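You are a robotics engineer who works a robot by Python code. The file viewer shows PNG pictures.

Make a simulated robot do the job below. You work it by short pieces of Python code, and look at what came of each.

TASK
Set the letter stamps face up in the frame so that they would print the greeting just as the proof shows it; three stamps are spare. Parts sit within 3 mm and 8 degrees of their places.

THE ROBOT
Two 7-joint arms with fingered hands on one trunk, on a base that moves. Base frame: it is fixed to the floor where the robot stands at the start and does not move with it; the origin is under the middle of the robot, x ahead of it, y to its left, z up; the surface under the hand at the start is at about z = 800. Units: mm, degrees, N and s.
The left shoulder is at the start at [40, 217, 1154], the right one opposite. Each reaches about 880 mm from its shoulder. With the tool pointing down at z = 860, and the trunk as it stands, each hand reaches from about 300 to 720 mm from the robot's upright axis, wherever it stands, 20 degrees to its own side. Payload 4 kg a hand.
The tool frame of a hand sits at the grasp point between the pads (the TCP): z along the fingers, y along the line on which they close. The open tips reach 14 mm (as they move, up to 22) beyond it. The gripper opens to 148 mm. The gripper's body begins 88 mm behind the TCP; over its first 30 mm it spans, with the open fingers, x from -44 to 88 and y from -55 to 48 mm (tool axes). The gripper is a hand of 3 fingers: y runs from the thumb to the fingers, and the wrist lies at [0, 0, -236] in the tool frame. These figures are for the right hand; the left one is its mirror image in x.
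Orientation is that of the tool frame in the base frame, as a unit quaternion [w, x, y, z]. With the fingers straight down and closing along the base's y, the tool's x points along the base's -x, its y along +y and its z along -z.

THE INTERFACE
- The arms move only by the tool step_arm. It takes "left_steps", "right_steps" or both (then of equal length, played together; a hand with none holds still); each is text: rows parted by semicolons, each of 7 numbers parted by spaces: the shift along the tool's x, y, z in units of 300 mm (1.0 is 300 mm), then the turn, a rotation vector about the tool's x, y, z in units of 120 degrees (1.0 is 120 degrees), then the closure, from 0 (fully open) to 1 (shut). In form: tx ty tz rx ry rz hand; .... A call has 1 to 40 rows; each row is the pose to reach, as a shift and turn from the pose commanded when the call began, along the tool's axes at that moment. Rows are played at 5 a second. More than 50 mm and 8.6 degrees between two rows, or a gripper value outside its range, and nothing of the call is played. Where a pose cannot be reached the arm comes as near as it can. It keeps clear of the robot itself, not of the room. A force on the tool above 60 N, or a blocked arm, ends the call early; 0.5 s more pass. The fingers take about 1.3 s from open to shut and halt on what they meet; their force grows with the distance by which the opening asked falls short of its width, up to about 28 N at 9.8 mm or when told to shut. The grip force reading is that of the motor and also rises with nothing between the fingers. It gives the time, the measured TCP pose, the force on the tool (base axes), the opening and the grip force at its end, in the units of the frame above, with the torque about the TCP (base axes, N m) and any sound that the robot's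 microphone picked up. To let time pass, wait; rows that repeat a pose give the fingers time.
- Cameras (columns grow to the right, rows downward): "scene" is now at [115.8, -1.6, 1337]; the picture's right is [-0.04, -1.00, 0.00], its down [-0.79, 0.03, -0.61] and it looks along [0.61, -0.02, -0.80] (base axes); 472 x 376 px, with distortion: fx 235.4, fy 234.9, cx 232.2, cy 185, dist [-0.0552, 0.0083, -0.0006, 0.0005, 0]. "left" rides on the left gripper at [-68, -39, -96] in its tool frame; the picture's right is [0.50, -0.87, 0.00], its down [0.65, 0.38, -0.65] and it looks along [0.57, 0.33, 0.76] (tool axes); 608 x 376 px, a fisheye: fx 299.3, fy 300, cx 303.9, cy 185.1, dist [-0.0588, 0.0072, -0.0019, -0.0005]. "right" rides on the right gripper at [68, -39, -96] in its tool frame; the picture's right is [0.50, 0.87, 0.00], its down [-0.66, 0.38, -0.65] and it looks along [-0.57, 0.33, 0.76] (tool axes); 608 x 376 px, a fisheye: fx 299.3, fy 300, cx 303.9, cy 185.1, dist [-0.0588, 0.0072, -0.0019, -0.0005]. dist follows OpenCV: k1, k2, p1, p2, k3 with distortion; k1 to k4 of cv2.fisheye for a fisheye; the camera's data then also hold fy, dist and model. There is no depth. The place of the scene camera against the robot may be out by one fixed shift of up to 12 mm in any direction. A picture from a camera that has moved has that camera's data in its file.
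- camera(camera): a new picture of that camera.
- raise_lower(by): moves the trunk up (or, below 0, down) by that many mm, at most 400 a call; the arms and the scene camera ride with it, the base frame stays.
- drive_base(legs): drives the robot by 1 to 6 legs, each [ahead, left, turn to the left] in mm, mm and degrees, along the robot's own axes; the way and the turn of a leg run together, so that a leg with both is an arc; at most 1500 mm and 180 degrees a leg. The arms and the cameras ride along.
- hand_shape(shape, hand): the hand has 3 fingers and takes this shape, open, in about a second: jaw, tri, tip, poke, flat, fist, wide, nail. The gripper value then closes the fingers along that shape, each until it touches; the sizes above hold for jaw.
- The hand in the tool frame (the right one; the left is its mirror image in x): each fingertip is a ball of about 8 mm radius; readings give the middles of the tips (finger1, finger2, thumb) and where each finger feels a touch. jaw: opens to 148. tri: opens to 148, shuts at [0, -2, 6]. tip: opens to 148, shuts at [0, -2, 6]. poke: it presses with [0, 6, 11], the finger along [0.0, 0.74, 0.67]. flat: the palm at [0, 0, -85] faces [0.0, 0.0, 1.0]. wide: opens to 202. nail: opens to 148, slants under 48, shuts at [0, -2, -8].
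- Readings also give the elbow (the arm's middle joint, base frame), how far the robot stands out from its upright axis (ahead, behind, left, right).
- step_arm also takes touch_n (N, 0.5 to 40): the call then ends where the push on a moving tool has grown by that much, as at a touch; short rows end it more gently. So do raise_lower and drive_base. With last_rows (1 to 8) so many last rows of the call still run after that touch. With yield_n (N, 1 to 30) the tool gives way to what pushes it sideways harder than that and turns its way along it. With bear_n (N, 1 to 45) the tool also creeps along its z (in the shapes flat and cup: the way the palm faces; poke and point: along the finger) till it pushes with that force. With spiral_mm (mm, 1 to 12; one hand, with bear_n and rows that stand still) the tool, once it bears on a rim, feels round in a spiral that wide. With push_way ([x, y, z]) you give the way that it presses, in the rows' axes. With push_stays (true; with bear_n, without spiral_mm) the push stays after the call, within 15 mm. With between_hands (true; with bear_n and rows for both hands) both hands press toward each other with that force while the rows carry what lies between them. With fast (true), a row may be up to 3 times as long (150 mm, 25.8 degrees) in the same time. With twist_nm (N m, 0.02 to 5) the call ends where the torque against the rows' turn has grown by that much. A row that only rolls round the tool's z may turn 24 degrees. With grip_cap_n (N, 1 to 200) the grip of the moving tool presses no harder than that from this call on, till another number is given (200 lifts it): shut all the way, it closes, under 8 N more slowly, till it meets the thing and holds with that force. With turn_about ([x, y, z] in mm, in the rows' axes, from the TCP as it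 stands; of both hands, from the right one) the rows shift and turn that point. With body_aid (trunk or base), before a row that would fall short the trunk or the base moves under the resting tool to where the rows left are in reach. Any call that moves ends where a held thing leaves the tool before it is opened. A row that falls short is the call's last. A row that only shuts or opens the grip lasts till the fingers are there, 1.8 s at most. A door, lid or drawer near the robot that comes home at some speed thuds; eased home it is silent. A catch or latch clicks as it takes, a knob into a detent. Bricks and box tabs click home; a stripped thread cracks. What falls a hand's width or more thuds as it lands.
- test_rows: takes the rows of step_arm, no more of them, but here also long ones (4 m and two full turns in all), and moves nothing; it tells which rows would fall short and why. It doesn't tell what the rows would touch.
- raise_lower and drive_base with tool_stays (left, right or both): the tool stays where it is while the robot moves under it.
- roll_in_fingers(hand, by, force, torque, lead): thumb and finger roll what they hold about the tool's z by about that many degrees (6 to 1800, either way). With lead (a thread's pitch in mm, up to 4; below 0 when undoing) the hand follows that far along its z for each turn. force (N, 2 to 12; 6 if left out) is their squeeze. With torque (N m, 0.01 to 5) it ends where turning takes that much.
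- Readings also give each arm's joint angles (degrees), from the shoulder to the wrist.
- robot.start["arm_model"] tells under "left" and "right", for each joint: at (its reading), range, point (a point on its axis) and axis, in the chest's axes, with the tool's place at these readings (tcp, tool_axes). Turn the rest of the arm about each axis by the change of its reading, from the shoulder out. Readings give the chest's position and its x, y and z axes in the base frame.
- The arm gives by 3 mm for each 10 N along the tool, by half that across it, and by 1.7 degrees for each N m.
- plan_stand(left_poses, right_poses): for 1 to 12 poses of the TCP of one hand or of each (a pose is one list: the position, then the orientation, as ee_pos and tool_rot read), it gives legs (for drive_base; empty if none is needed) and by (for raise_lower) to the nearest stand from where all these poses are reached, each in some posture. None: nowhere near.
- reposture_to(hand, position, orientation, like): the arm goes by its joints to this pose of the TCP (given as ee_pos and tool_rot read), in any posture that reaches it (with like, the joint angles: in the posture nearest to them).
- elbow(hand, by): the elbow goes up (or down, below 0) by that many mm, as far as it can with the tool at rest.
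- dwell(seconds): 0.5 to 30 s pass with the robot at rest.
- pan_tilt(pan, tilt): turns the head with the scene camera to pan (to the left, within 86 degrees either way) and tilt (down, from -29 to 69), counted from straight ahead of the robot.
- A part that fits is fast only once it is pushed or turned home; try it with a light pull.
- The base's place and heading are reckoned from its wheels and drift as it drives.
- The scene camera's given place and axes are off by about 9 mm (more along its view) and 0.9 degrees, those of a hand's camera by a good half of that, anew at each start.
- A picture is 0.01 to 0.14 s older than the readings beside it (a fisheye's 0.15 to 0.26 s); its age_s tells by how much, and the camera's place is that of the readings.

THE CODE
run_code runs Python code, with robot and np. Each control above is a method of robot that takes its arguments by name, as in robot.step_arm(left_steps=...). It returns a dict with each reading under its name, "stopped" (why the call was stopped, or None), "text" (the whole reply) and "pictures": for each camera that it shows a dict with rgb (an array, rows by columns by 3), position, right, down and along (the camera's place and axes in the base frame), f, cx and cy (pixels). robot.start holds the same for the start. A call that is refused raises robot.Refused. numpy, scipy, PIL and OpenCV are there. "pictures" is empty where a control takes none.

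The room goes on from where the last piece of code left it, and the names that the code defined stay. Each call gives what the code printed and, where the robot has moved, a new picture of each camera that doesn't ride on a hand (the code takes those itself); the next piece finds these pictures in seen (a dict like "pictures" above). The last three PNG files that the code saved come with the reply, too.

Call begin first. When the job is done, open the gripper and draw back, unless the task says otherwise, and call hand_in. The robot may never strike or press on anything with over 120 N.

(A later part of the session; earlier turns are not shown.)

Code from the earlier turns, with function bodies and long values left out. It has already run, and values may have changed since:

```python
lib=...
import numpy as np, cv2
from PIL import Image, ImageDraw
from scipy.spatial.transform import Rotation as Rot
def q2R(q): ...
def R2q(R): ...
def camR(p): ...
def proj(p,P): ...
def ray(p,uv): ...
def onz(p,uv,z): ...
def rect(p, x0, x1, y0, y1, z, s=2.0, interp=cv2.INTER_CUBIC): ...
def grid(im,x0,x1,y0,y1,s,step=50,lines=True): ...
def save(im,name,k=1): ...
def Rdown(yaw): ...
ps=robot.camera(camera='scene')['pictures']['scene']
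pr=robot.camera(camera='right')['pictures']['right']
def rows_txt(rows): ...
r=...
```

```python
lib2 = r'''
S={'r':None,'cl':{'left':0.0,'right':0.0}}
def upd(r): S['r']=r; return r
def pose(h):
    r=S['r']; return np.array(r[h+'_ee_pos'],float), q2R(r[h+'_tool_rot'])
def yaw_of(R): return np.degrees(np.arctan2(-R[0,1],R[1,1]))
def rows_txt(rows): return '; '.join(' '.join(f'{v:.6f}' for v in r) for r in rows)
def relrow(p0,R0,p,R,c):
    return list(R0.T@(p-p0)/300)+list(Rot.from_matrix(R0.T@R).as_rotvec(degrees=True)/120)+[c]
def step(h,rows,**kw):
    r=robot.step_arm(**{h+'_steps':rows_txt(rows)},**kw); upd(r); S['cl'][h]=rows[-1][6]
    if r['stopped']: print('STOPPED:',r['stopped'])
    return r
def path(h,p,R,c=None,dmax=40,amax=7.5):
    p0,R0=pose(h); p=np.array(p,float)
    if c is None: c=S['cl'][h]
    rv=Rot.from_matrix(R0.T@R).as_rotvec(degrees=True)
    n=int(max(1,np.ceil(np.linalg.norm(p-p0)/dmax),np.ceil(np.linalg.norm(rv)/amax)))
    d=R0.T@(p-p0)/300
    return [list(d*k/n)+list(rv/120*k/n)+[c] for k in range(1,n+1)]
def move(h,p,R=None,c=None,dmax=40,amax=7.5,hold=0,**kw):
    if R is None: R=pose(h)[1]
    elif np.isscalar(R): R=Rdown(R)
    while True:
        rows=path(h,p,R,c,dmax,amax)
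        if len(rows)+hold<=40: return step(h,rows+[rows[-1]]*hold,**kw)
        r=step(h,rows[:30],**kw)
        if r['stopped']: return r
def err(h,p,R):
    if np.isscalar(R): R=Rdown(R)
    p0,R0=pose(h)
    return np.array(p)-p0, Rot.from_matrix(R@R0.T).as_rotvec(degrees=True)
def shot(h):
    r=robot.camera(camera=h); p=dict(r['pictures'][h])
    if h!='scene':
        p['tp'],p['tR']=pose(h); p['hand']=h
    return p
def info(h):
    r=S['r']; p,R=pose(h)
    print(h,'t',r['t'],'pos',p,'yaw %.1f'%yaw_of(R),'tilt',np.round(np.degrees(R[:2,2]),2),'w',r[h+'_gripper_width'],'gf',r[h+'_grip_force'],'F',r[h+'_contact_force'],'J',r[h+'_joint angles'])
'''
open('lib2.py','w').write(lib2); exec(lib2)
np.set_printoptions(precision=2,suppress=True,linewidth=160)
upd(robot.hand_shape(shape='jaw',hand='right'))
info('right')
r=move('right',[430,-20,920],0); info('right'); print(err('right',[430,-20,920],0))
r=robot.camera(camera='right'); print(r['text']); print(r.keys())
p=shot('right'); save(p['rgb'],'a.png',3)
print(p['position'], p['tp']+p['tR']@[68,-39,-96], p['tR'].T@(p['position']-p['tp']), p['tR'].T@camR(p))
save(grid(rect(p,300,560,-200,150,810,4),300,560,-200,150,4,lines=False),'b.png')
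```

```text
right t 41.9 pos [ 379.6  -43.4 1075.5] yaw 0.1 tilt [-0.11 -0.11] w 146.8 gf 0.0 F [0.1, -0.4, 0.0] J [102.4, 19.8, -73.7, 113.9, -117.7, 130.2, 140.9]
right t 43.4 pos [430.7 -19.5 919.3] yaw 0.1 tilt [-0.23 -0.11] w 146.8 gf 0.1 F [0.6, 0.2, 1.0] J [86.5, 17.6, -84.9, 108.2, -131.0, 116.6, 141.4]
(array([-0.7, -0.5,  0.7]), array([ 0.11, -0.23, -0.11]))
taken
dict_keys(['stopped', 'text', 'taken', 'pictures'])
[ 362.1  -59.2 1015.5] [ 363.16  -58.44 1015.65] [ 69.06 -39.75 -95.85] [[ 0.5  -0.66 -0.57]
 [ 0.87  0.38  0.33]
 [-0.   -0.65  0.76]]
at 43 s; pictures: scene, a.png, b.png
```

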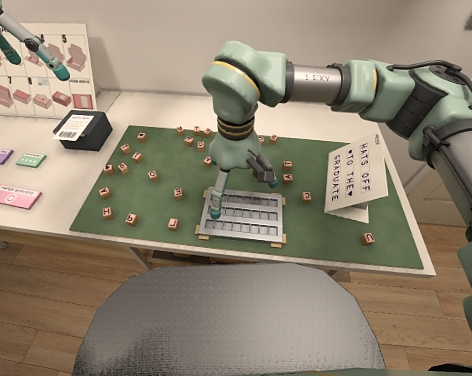

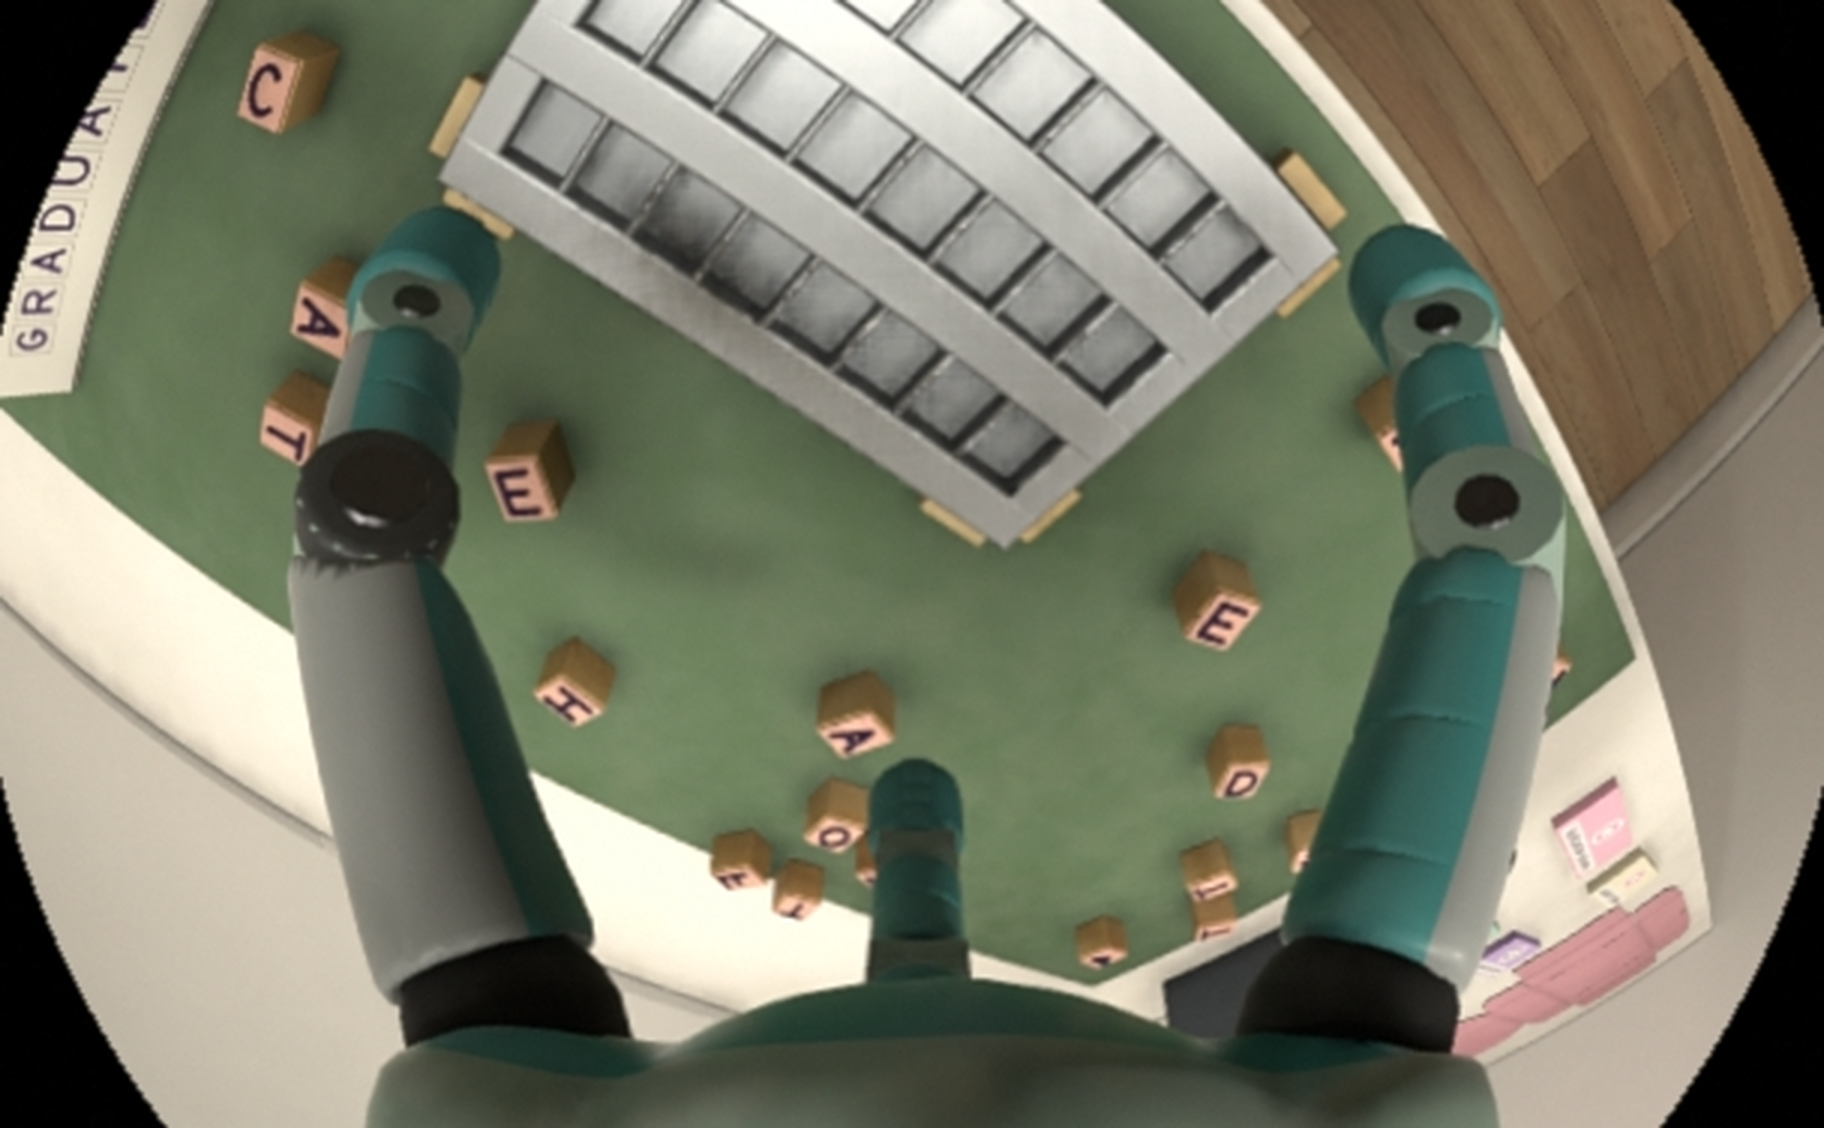

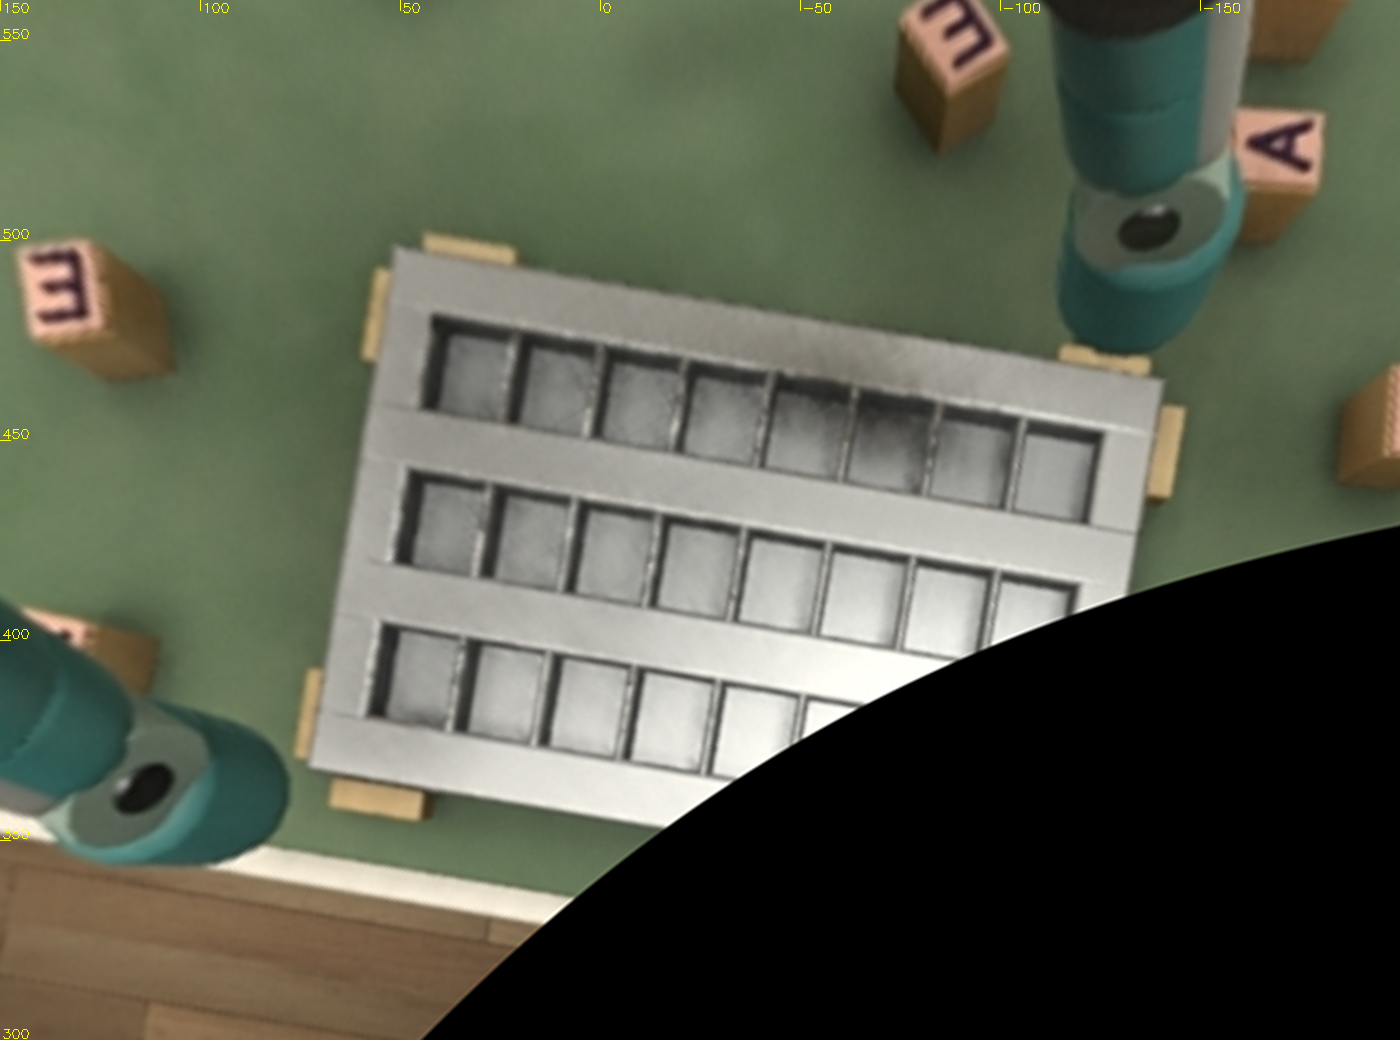

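```python
shots=[]
def snap(h,wait=0.5):
    upd(robot.dwell(seconds=wait)); p=shot(h); shots.append(p); return p
poses=[([430,-20,920],0),([430,-20,920],45),([430,-20,920],90),([430,-20,920],135),([430,-20,920],180),([430,-20,920],225),([430,-20,920],270),
       ([520,-60,900],270),([520,-60,900],210),([520,-60,900],150),([520,-60,900],90),([520,-60,900],30),([520,-60,900],-20)]
for P,y in poses:
    r=move('right',P,y); p=snap('right')
    Rt=camR(p)@np.array([[.5,.866,0],[-.656,.379,.653],[-.566,.326,.757]])
    print(P,y,'err',*err('right',P,y),'cam-implied tcp',p['position']-Rt@[68,-39,-96], S['r']['right_joint angles'])
save(np.vstack([np.hstack([shots[i*3+j]['rgb'] for j in range(3)]) for i in range(4)]),'a.png')
```

```text
[430, -20, 920] 0 err [ 0.1  0.7 -0.8] [-0.23  0.34  0.  ] cam-implied tcp [ 509.76   27.61 1001.42] [86.4, 17.9, -84.7, 108.9, -131.4, 116.3, 141.9]
[430, -20, 920] 45 err [ 1.1 -0.8  0.2] [-0.02 -0.26  0.23] cam-implied tcp [ 453.66   72.43 1001.79] [91.2, 17.7, -90.8, 108.1, -123.8, 108.2, 101.1]
[430, -20, 920] 90 err [-0.2  0.1  0.3] [ 0.32 -0.16 -0.  ] cam-implied tcp [ 382.63   63.6  1001.08] [95.7, 17.3, -96.5, 108.1, -117.8, 101.2, 59.0]
[430, -20, 920] 135 err [-0.9 -0.2  1. ] [-0.23  0.34 -0.23] cam-implied tcp [ 336.9     4.85 1001.92] [99.4, 17.2, -101.1, 108.7, -113.2, 94.6, 16.6]
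[430, -20, 920] 180 err [ 0.7  0.3 -0.7] [ 0.11 -0.    0.34] cam-implied tcp [ 346.58  -66.83 1001.78] [102.6, 16.4, -105.2, 108.4, -108.5, 89.7, -26.7]
[430, -20, 920] 225 err [-0.4 -0.4 -0.1] [ 0.    0.   -0.03] cam-implied tcp [ 403.51 -110.9  1002.64] [105.2, 15.4, -108.7, 108.1, -104.9, 85.4, -71.1]
[430, -20, 920] 270 err [ 1.6 -0.4 -0.3] [-0.   -0.16  0.16] cam-implied tcp [ 474.29 -102.42 1001.38] [107.4, 14.9, -111.5, 108.6, -102.2, 81.8, -114.9]
[520, -60, 900] 270 err [-0.4  0.5  0.9] [-0.08  0.24 -0.49] cam-implied tcp [ 567.83 -142.52  978.96] [104.2, 16.6, -115.4, 90.4, -99.5, 81.7, -135.4]
[520, -60, 900] 210 err [-2.3 -0.7 -1.2] [ 0.2  -0.3   0.09] cam-implied tcp [ 472.43 -141.49  983.84] [102.6, 17.1, -112.6, 89.8, -101.9, 85.1, -76.3]
[520, -60, 900] 150 err [1.1 0.3 0. ] [-0.22  0.06  0.02] cam-implied tcp [423.06 -59.68 980.51] [100.2, 18.4, -108.8, 90.9, -106.2, 88.1, -16.0]
[520, -60, 900] 90 err [0.7 0.3 0.1] [ 0.16 -0.   -0.  ] cam-implied tcp [471.57  22.28 981.23] [97.4, 18.9, -104.4, 90.7, -111.2, 93.1, 42.4]
[520, -60, 900] 30 err [ 0.  -0.4  0. ] [-0.14  0.08  0.09] cam-implied tcp [566.58  21.02 980.68] [93.6, 19.7, -98.5, 90.6, -117.4, 99.1, 100.1]
[520, -60, 900] -20 err [0.7 0.  0.6] [-0.04 -0.23  0.04] cam-implied tcp [614.04 -44.93 981.7 ] [89.6, 19.9, -92.3, 90.1, -123.9, 105.8, 146.9]
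at 73 s; pictures: scene, a.png
```

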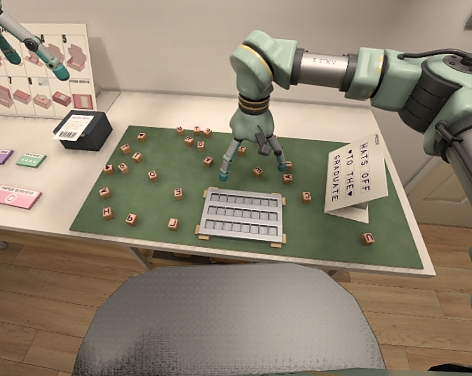

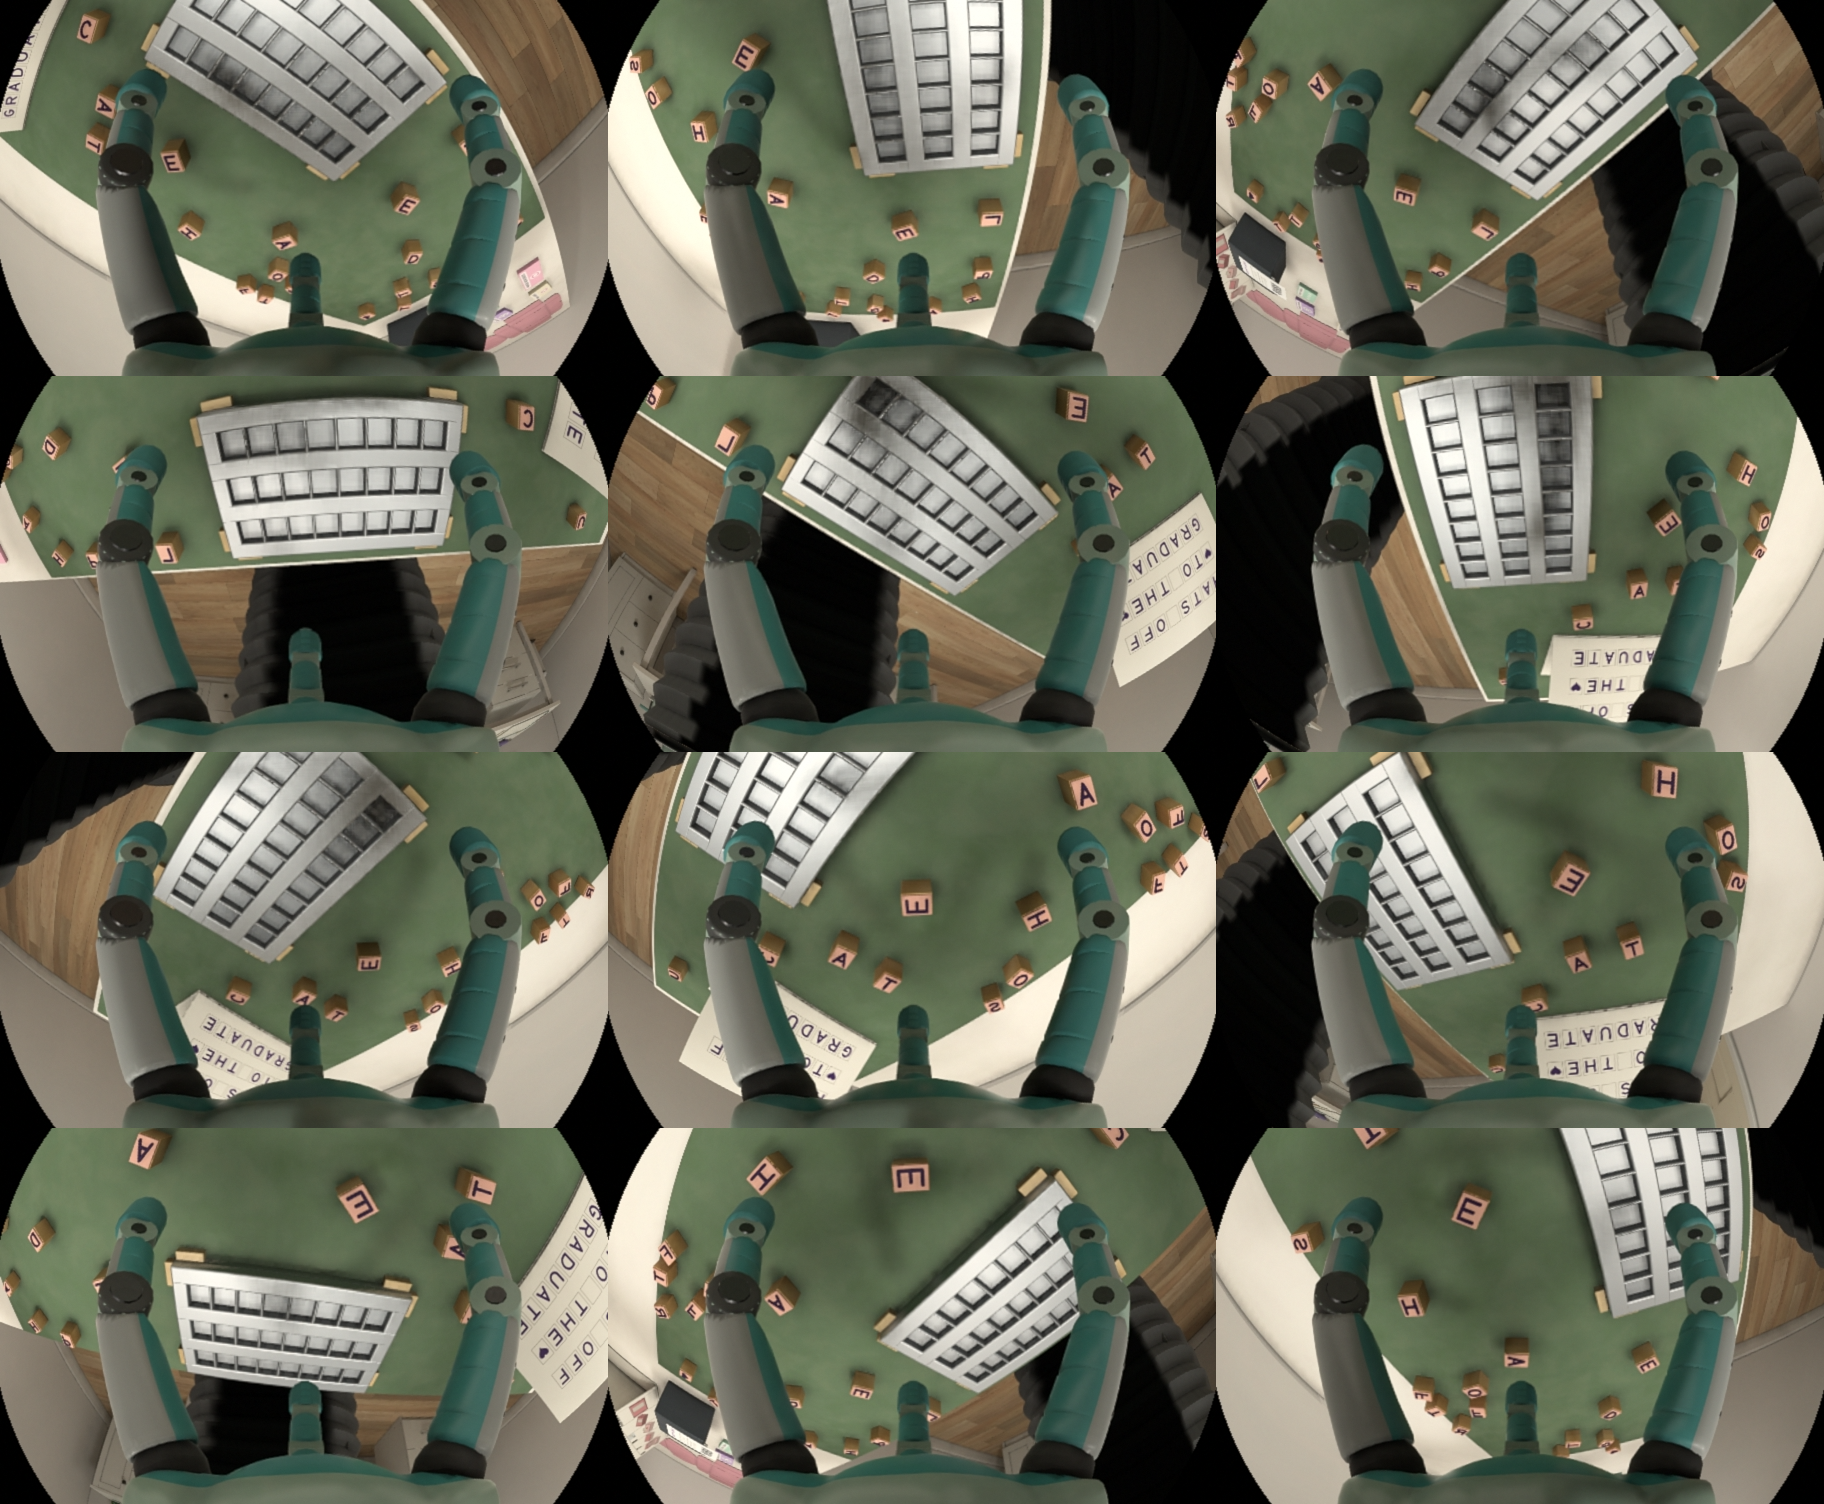

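```python
Ms=np.array([p['tR'].T@camR(p) for p in shots]); Mm=Rot.from_matrix(Ms).mean().as_matrix(); print(np.round(Mm,4))
ts=np.array([p['tR'].T@(p['position']-p['tp']) for p in shots]); print(ts.mean(0),ts.std(0))
for p,(P,y) in zip(shots,poses):
    Rt=camR(p)@Mm.T
    print(P,y,'cam tcp',p['position']-Rt@ts.mean(0)-P,'read',p['tp']-P,'rot cam',Rot.from_matrix(Rt@Rdown(y).T).as_rotvec(degrees=True),'rot read',Rot.from_matrix(p['tR']@Rdown(y).T).as_rotvec(degrees=True))
p=shots[10]
save(p['rgb'][0:140,280:540],'a.png',6)
p=shots[7]
save(p['rgb'][100:260,200:460],'b.png',6)
```

```text
[[ 0.5  -0.66 -0.57]
 [ 0.87  0.38  0.33]
 [ 0.   -0.65  0.76]]
[ 67.63 -39.19 -95.35] [1.15 0.91 1.1 ]
[430, -20, 920] 0 cam tcp [-2.29  0.86 -0.92] read [-0.1 -0.7  0.8] rot cam [ 0.38 -0.4   0.12] rot read [ 0.23 -0.34  0.  ]
[430, -20, 920] 45 cam tcp [-2.29  0.83  0.34] read [-1.1  0.8 -0.2] rot cam [ 0.06  0.23 -0.29] rot read [ 0.02  0.26 -0.23]
[430, -20, 920] 90 cam tcp [-0.58  0.2   0.13] read [ 0.2 -0.1 -0.3] rot cam [-0.42  0.13 -0.11] rot read [-0.32  0.16  0.  ]
[430, -20, 920] 135 cam tcp [-0.62  0.43  1.  ] read [ 0.9  0.2 -1. ] rot cam [ 0.29 -0.42  0.2 ] rot read [ 0.23 -0.34  0.23]
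[430, -20, 920] 180 cam tcp [-0.61 -0.14  0.17] read [-0.7 -0.3  0.7] rot cam [ 0.   0.1 -0.3] rot read [-0.11  0.   -0.34]
[430, -20, 920] 225 cam tcp [-1.49  0.79  1.  ] read [0.4 0.4 0.1] rot cam [-0.1   0.07  0.03] rot read [0.   0.   0.03]
[430, -20, 920] 270 cam tcp [-2.73  0.3  -0.12] read [-1.6  0.4  0.3] rot cam [-0.02 -0.02 -0.05] rot read [ 0.    0.16 -0.16]
[520, -60, 900] 270 cam tcp [ 0.48 -0.01 -2.58] read [ 0.4 -0.5 -0.9] rot cam [ 0.09 -0.25  0.4 ] rot read [ 0.08 -0.24  0.49]
[520, -60, 900] 210 cam tcp [0.36 0.52 2.14] read [2.3 0.7 1.2] rot cam [-0.09  0.14 -0.04] rot read [-0.2   0.3  -0.09]
[520, -60, 900] 150 cam tcp [-1.61 -0.01 -0.79] read [-1.1 -0.3  0. ] rot cam [ 0.27 -0.1  -0.11] rot read [ 0.22 -0.06 -0.02]
[520, -60, 900] 90 cam tcp [-1.11 -0.57  0.03] read [-0.7 -0.3 -0.1] rot cam [-0.15 -0.05  0.08] rot read [-0.16  0.    0.  ]
[520, -60, 900] 30 cam tcp [-1.41 -1.09 -0.87] read [0.  0.4 0. ] rot cam [ 0.03 -0.06 -0.01] rot read [ 0.14 -0.08 -0.09]
[520, -60, 900] -20 cam tcp [-0.06 -0.54  0.47] read [-0.7  0.  -0.6] rot cam [ 0.1   0.15 -0.15] rot read [ 0.04  0.23 -0.04]
at 73 s; pictures: a.png, b.png
```

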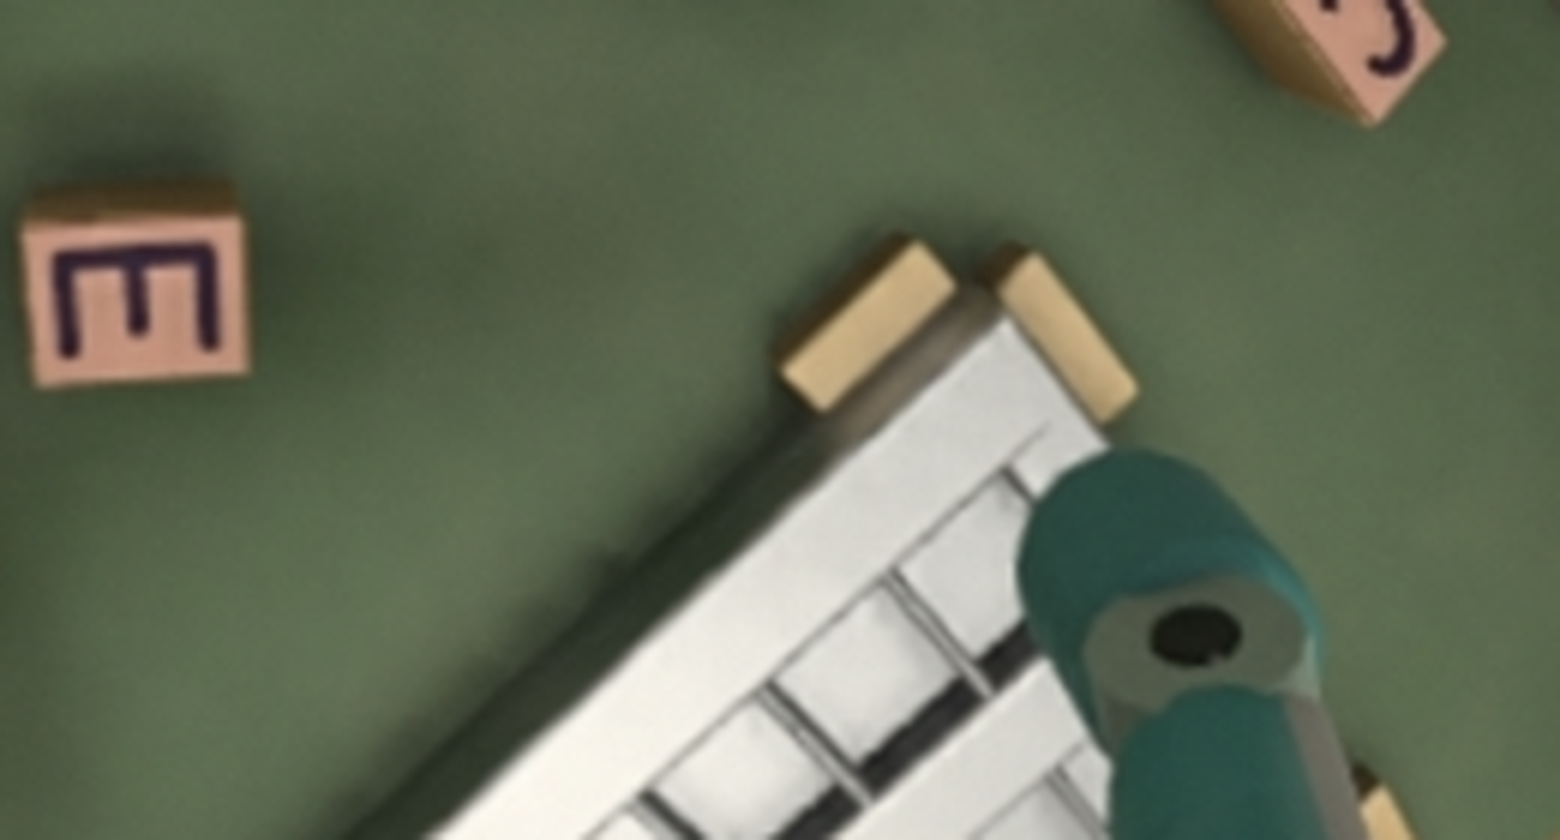

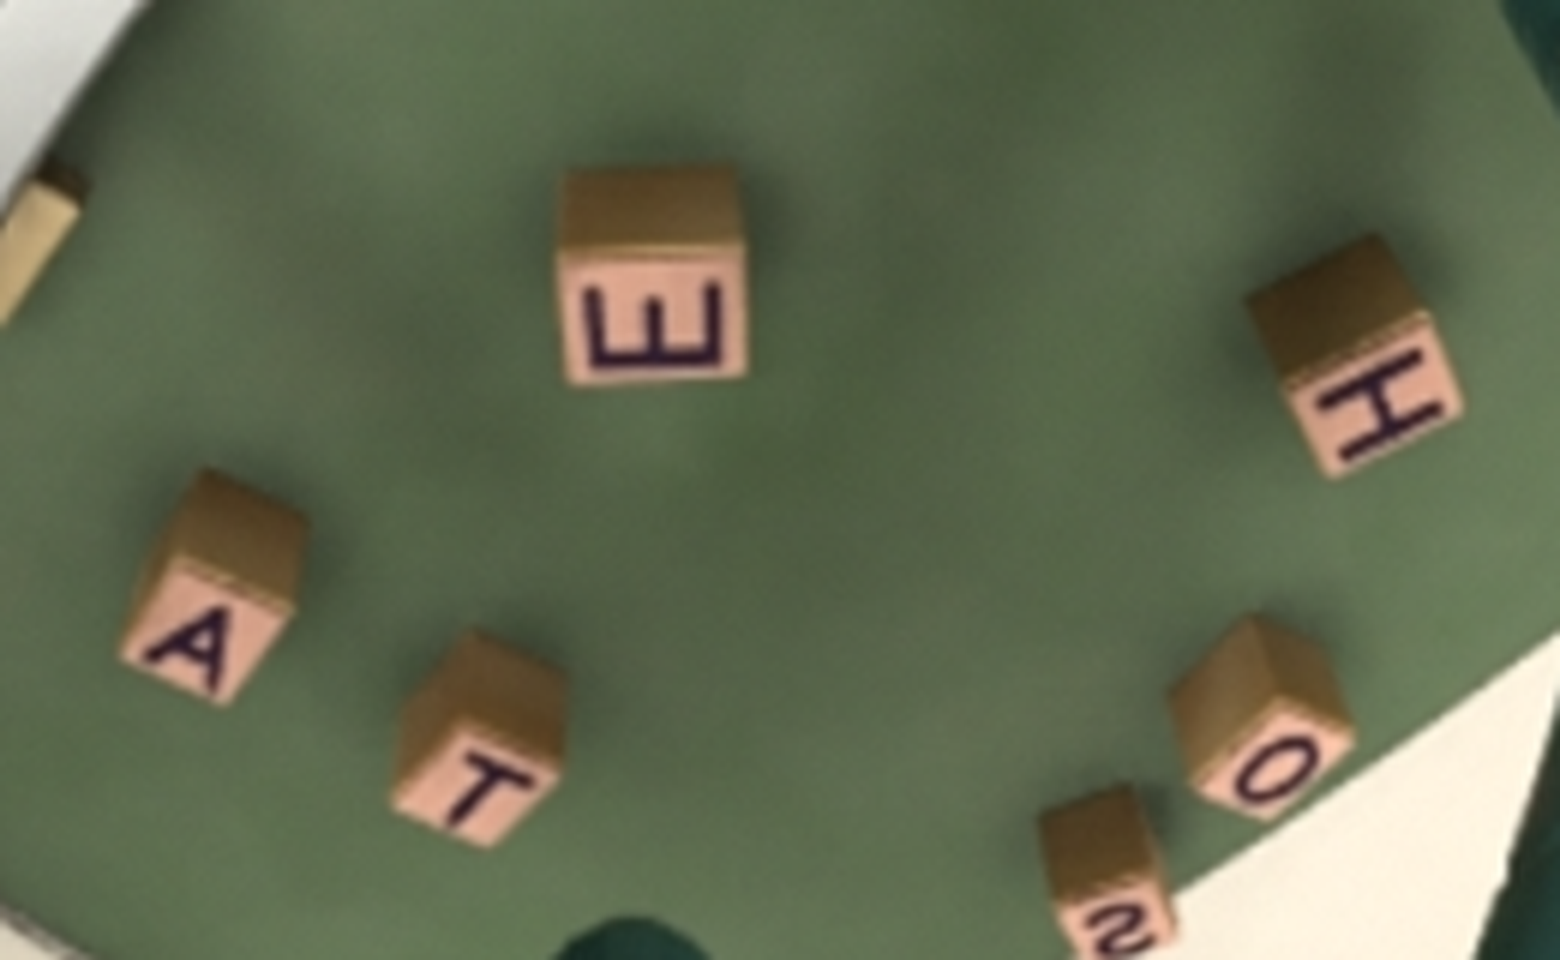

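```python
r=move('right',[530,-85,870],0); p1=snap('right'); info('right')
r=move('right',[430,-30,870],0); r=move('right',[420,-30,850],0); p2=snap('right'); info('right')
save(p1['rgb'][60:260,170:440],'a.png',6)
save(p2['rgb'],'b.png',3)
save(grid(rect(p2,340,500,-130,70,810,7),340,500,-130,70,7,step=10,lines=False),'c.png')
```

```text
right t 74.2 pos [531.4 -85.2 870.6] yaw -0.1 tilt [ 0.57 -0.12] w 146.8 gf 0.1 F [0.4, 0.2, -0.1] J [88.5, 22.5, -96.0, 89.4, -122.9, 100.0, 126.5]
right t 76.5 pos [419.5 -31.4 849.8] yaw -0.1 tilt [0.11 0.11] w 146.8 gf 0.0 F [-0.2, -0.4, -0.4] J [84.0, 19.3, -95.3, 110.4, -130.1, 102.7, 149.8]
at 77 s; pictures: scene, a.png, b.png, c.png
```

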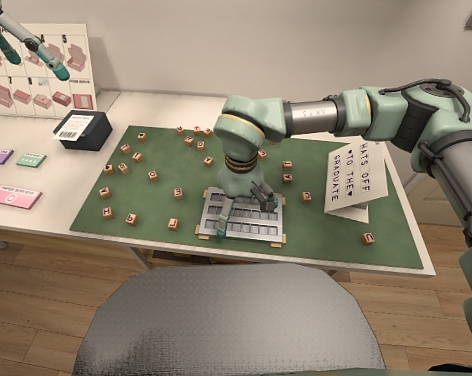

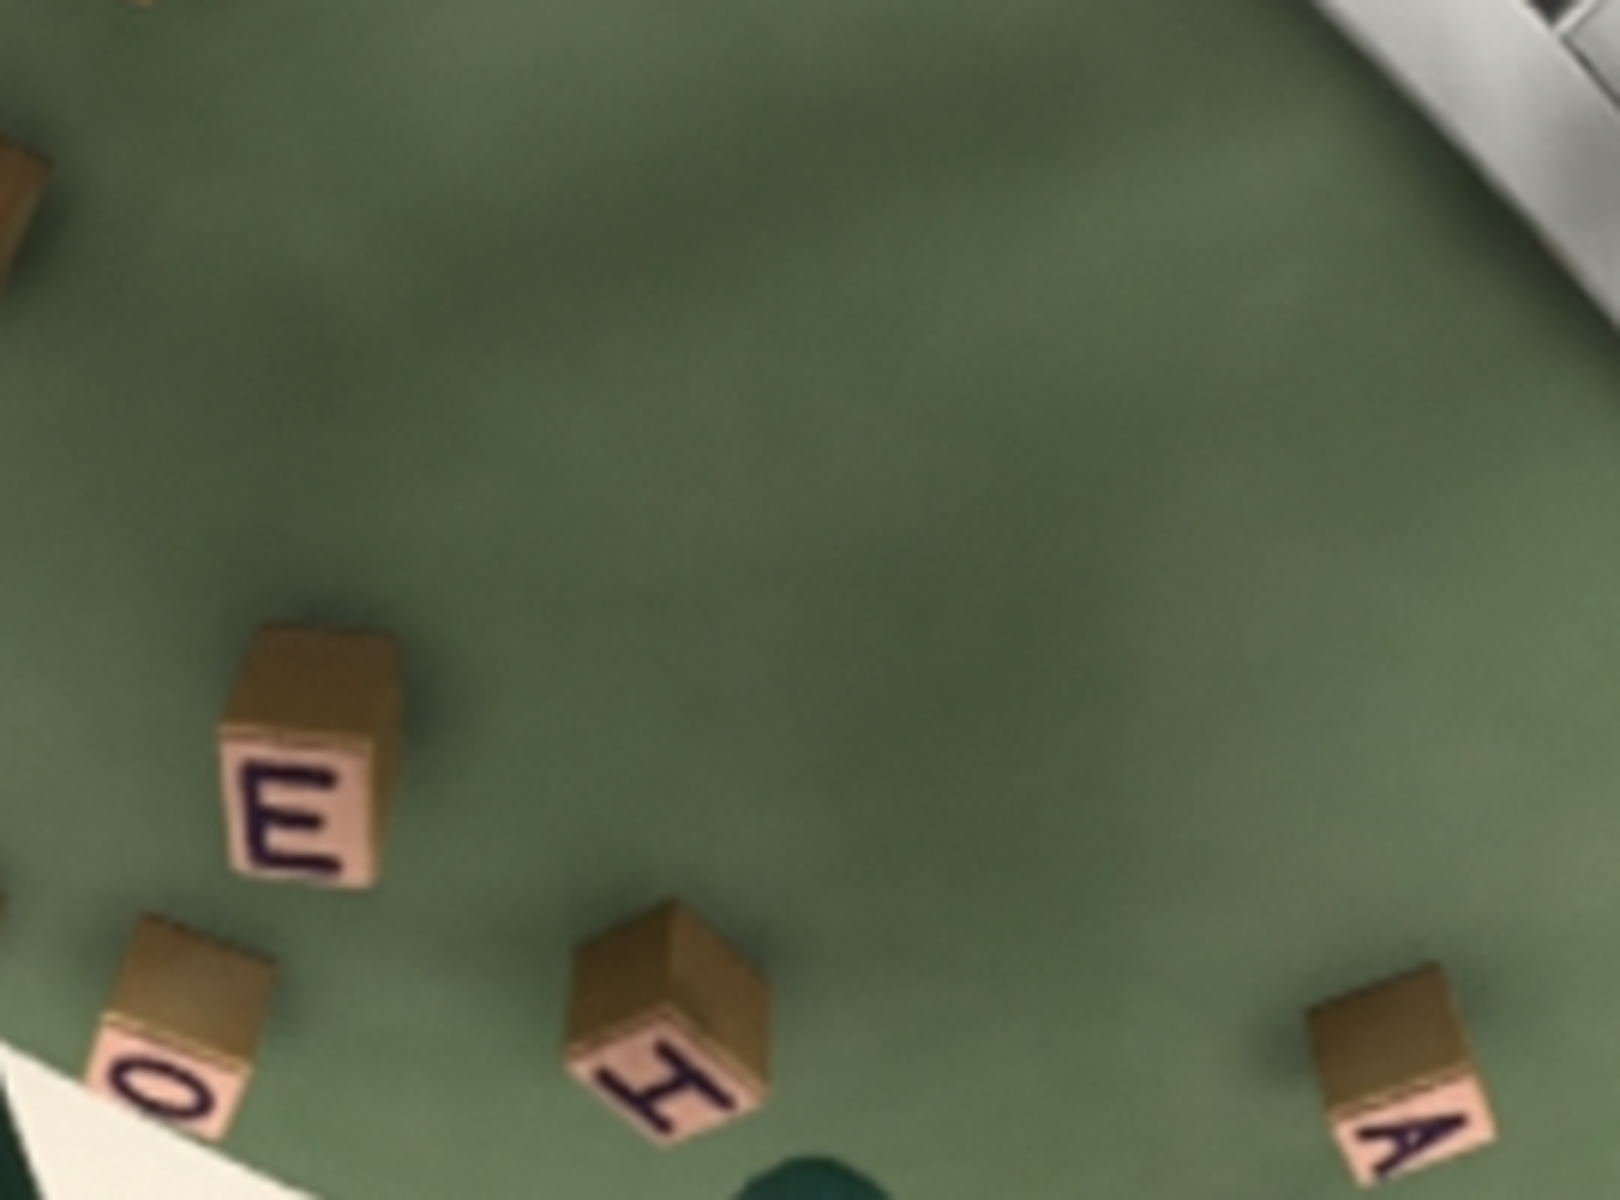

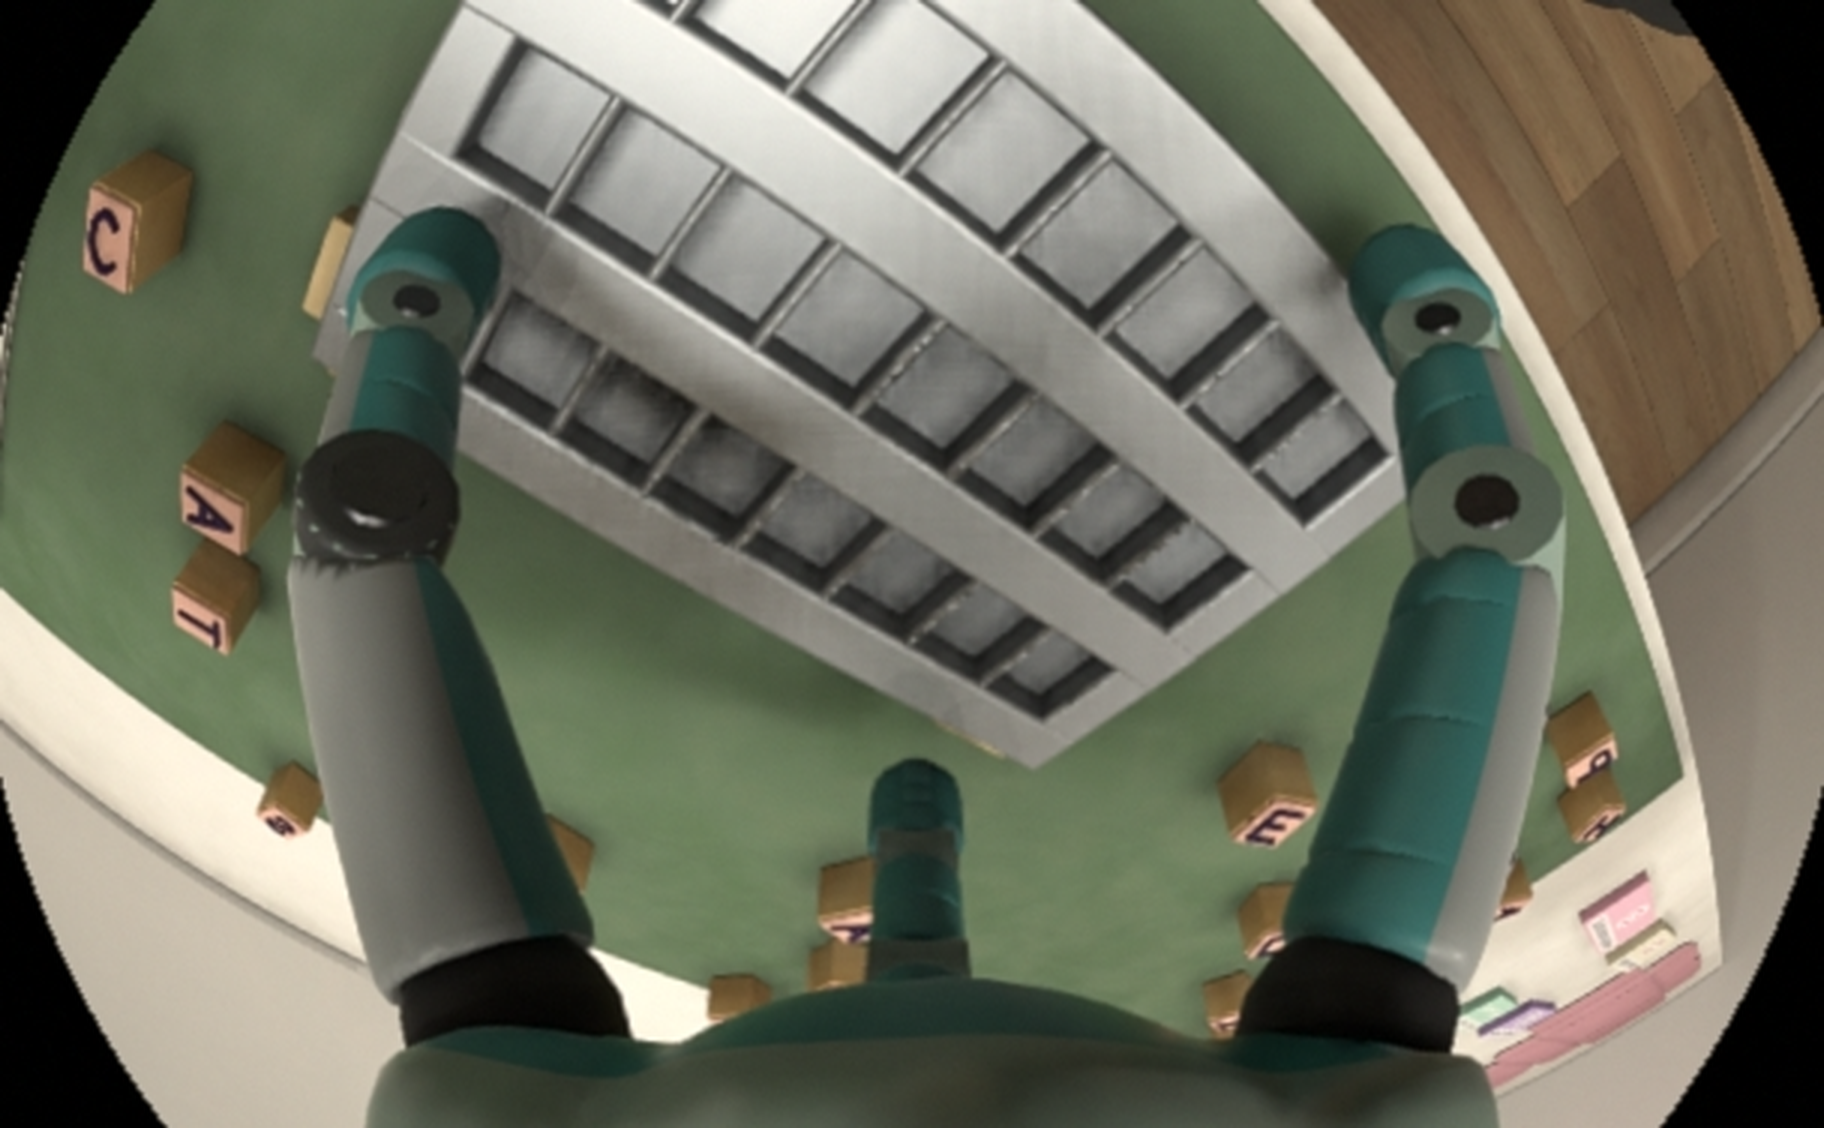

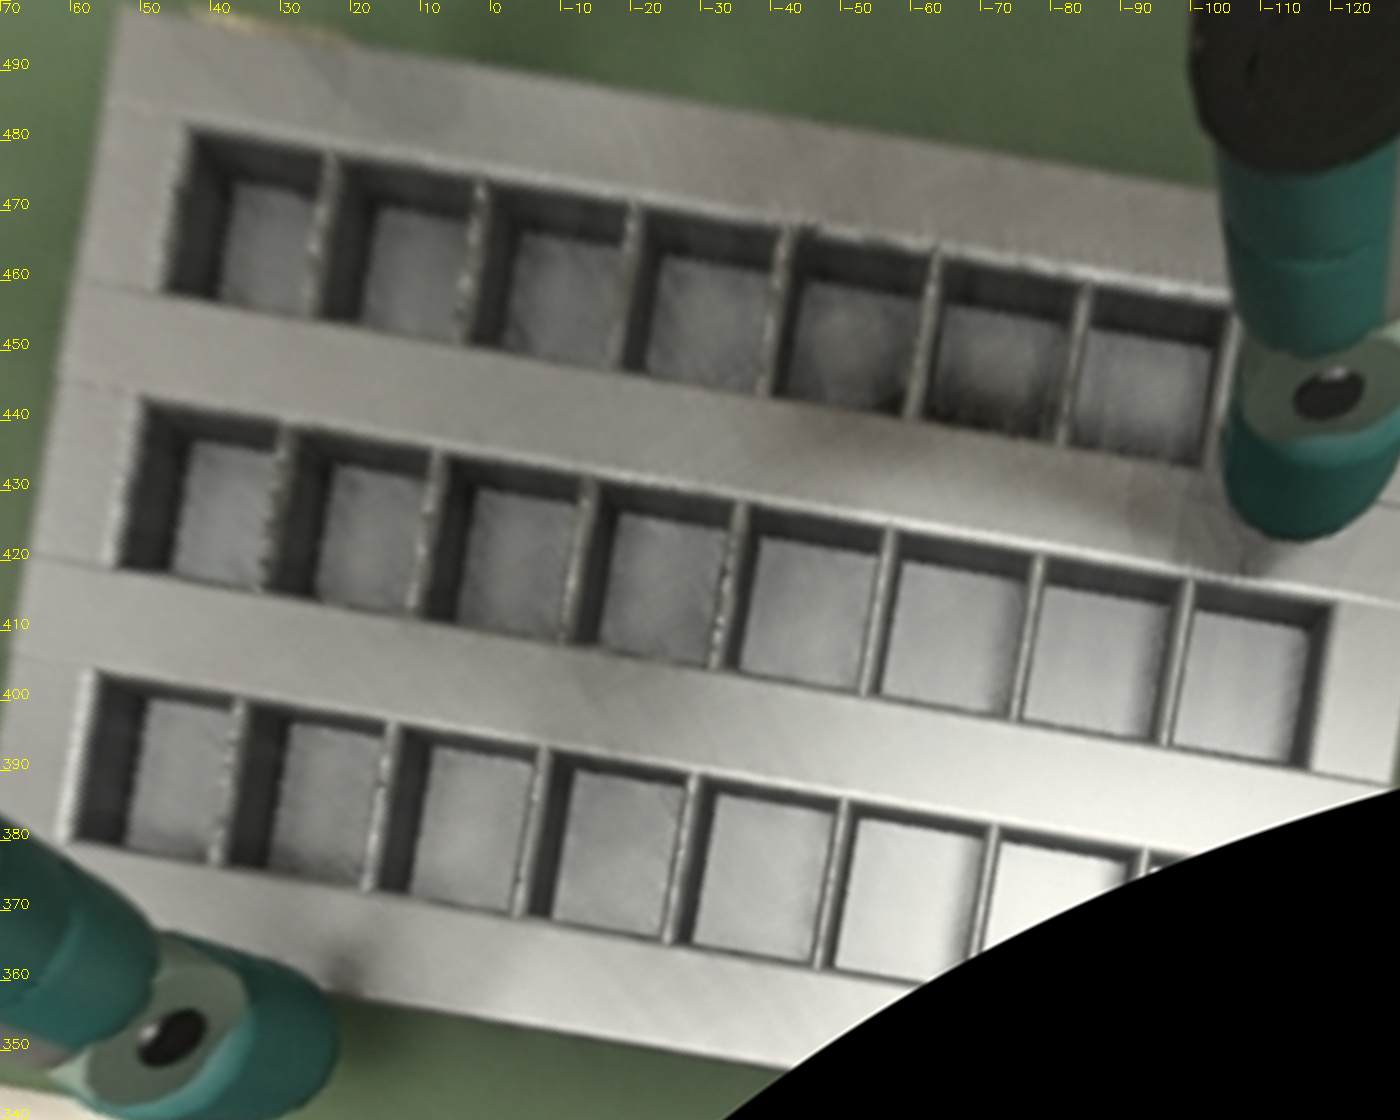

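```python
print(S['r']['text'])
r=move('right',[420,-30,930],0); r=move('right',[381,-42,1074],0); pr2=snap('right'); ps2=shot('scene')
a=rect(ps,300,800,-400,400,825,1.6); b=rect(ps2,300,800,-400,400,825,1.6)
save(np.vstack([a,b]),'a.png')
a=rect(pr,300,800,-400,400,825,1.6); b=rect(pr2,300,800,-400,400,825,1.6)
save(np.vstack([a,b]),'b.png')
```

```text
t: 76.5
left_ee_pos: [513.0, 354.3, 1133.1]
left_tool_rot: [-0.001, 0.0, 1.0, -0.001]
left_contact_force: [-0.5, -0.3, -0.7]
left_mean force: [-0.08, -0.19, -0.08]
left_ft_torque: [0.01, 0.03, -0.03]
left_gripper_width: 147.7
left_grip_force: 0.1
left_shape: jaw
left_fingertips: [[-71.1, 40.3, 5.8], [71.3, 40.7, 5.8], [-0.2, -82.5, 6.3]]
left_joint angles: [128.3, 47.1, -113.3, 80.4, -109.6, 124.3, -103.3]
left_elbow: [260.6, 466.4, 1310.9]
right_ee_pos: [419.5, -31.4, 849.8]
right_tool_rot: [0.001, 0.001, 1.0, 0.001]
right_contact_force: [-0.2, -0.4, -0.4]
right_mean force: [-0.38, 0.26, 0.11]
right_ft_torque: [-0.01, 0.01, 0.02]
right_gripper_width: 146.8
right_grip_force: 0.0
right_shape: jaw
right_fingertips: [[70.2, 40.6, 5.8], [-70.7, 40.8, 5.5], [-0.8, -81.8, 5.9]]
right_joint angles: [84.0, 19.3, -95.3, 110.4, -130.1, 102.7, 149.8]
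right_elbow: [391.3, -310.3, 1114.5]
trunk travel left (down, up): [-325.0, 181.0]
robot x, y, heading: [-1.2, 1.0, -0.1]
stands out: [608.0, 276.0, 542.0, 366.0]
chest position: [5.3, 0.7, 1154.6]
chest axes: [[1.0, 0.0, -0.0046], [0.0, 1.0, -0.0012], [0.0046, 0.0012, 1.0]]
head pan, tilt: [-2.0, 52.4]
at 80 s; pictures: scene, a.png, b.png
```

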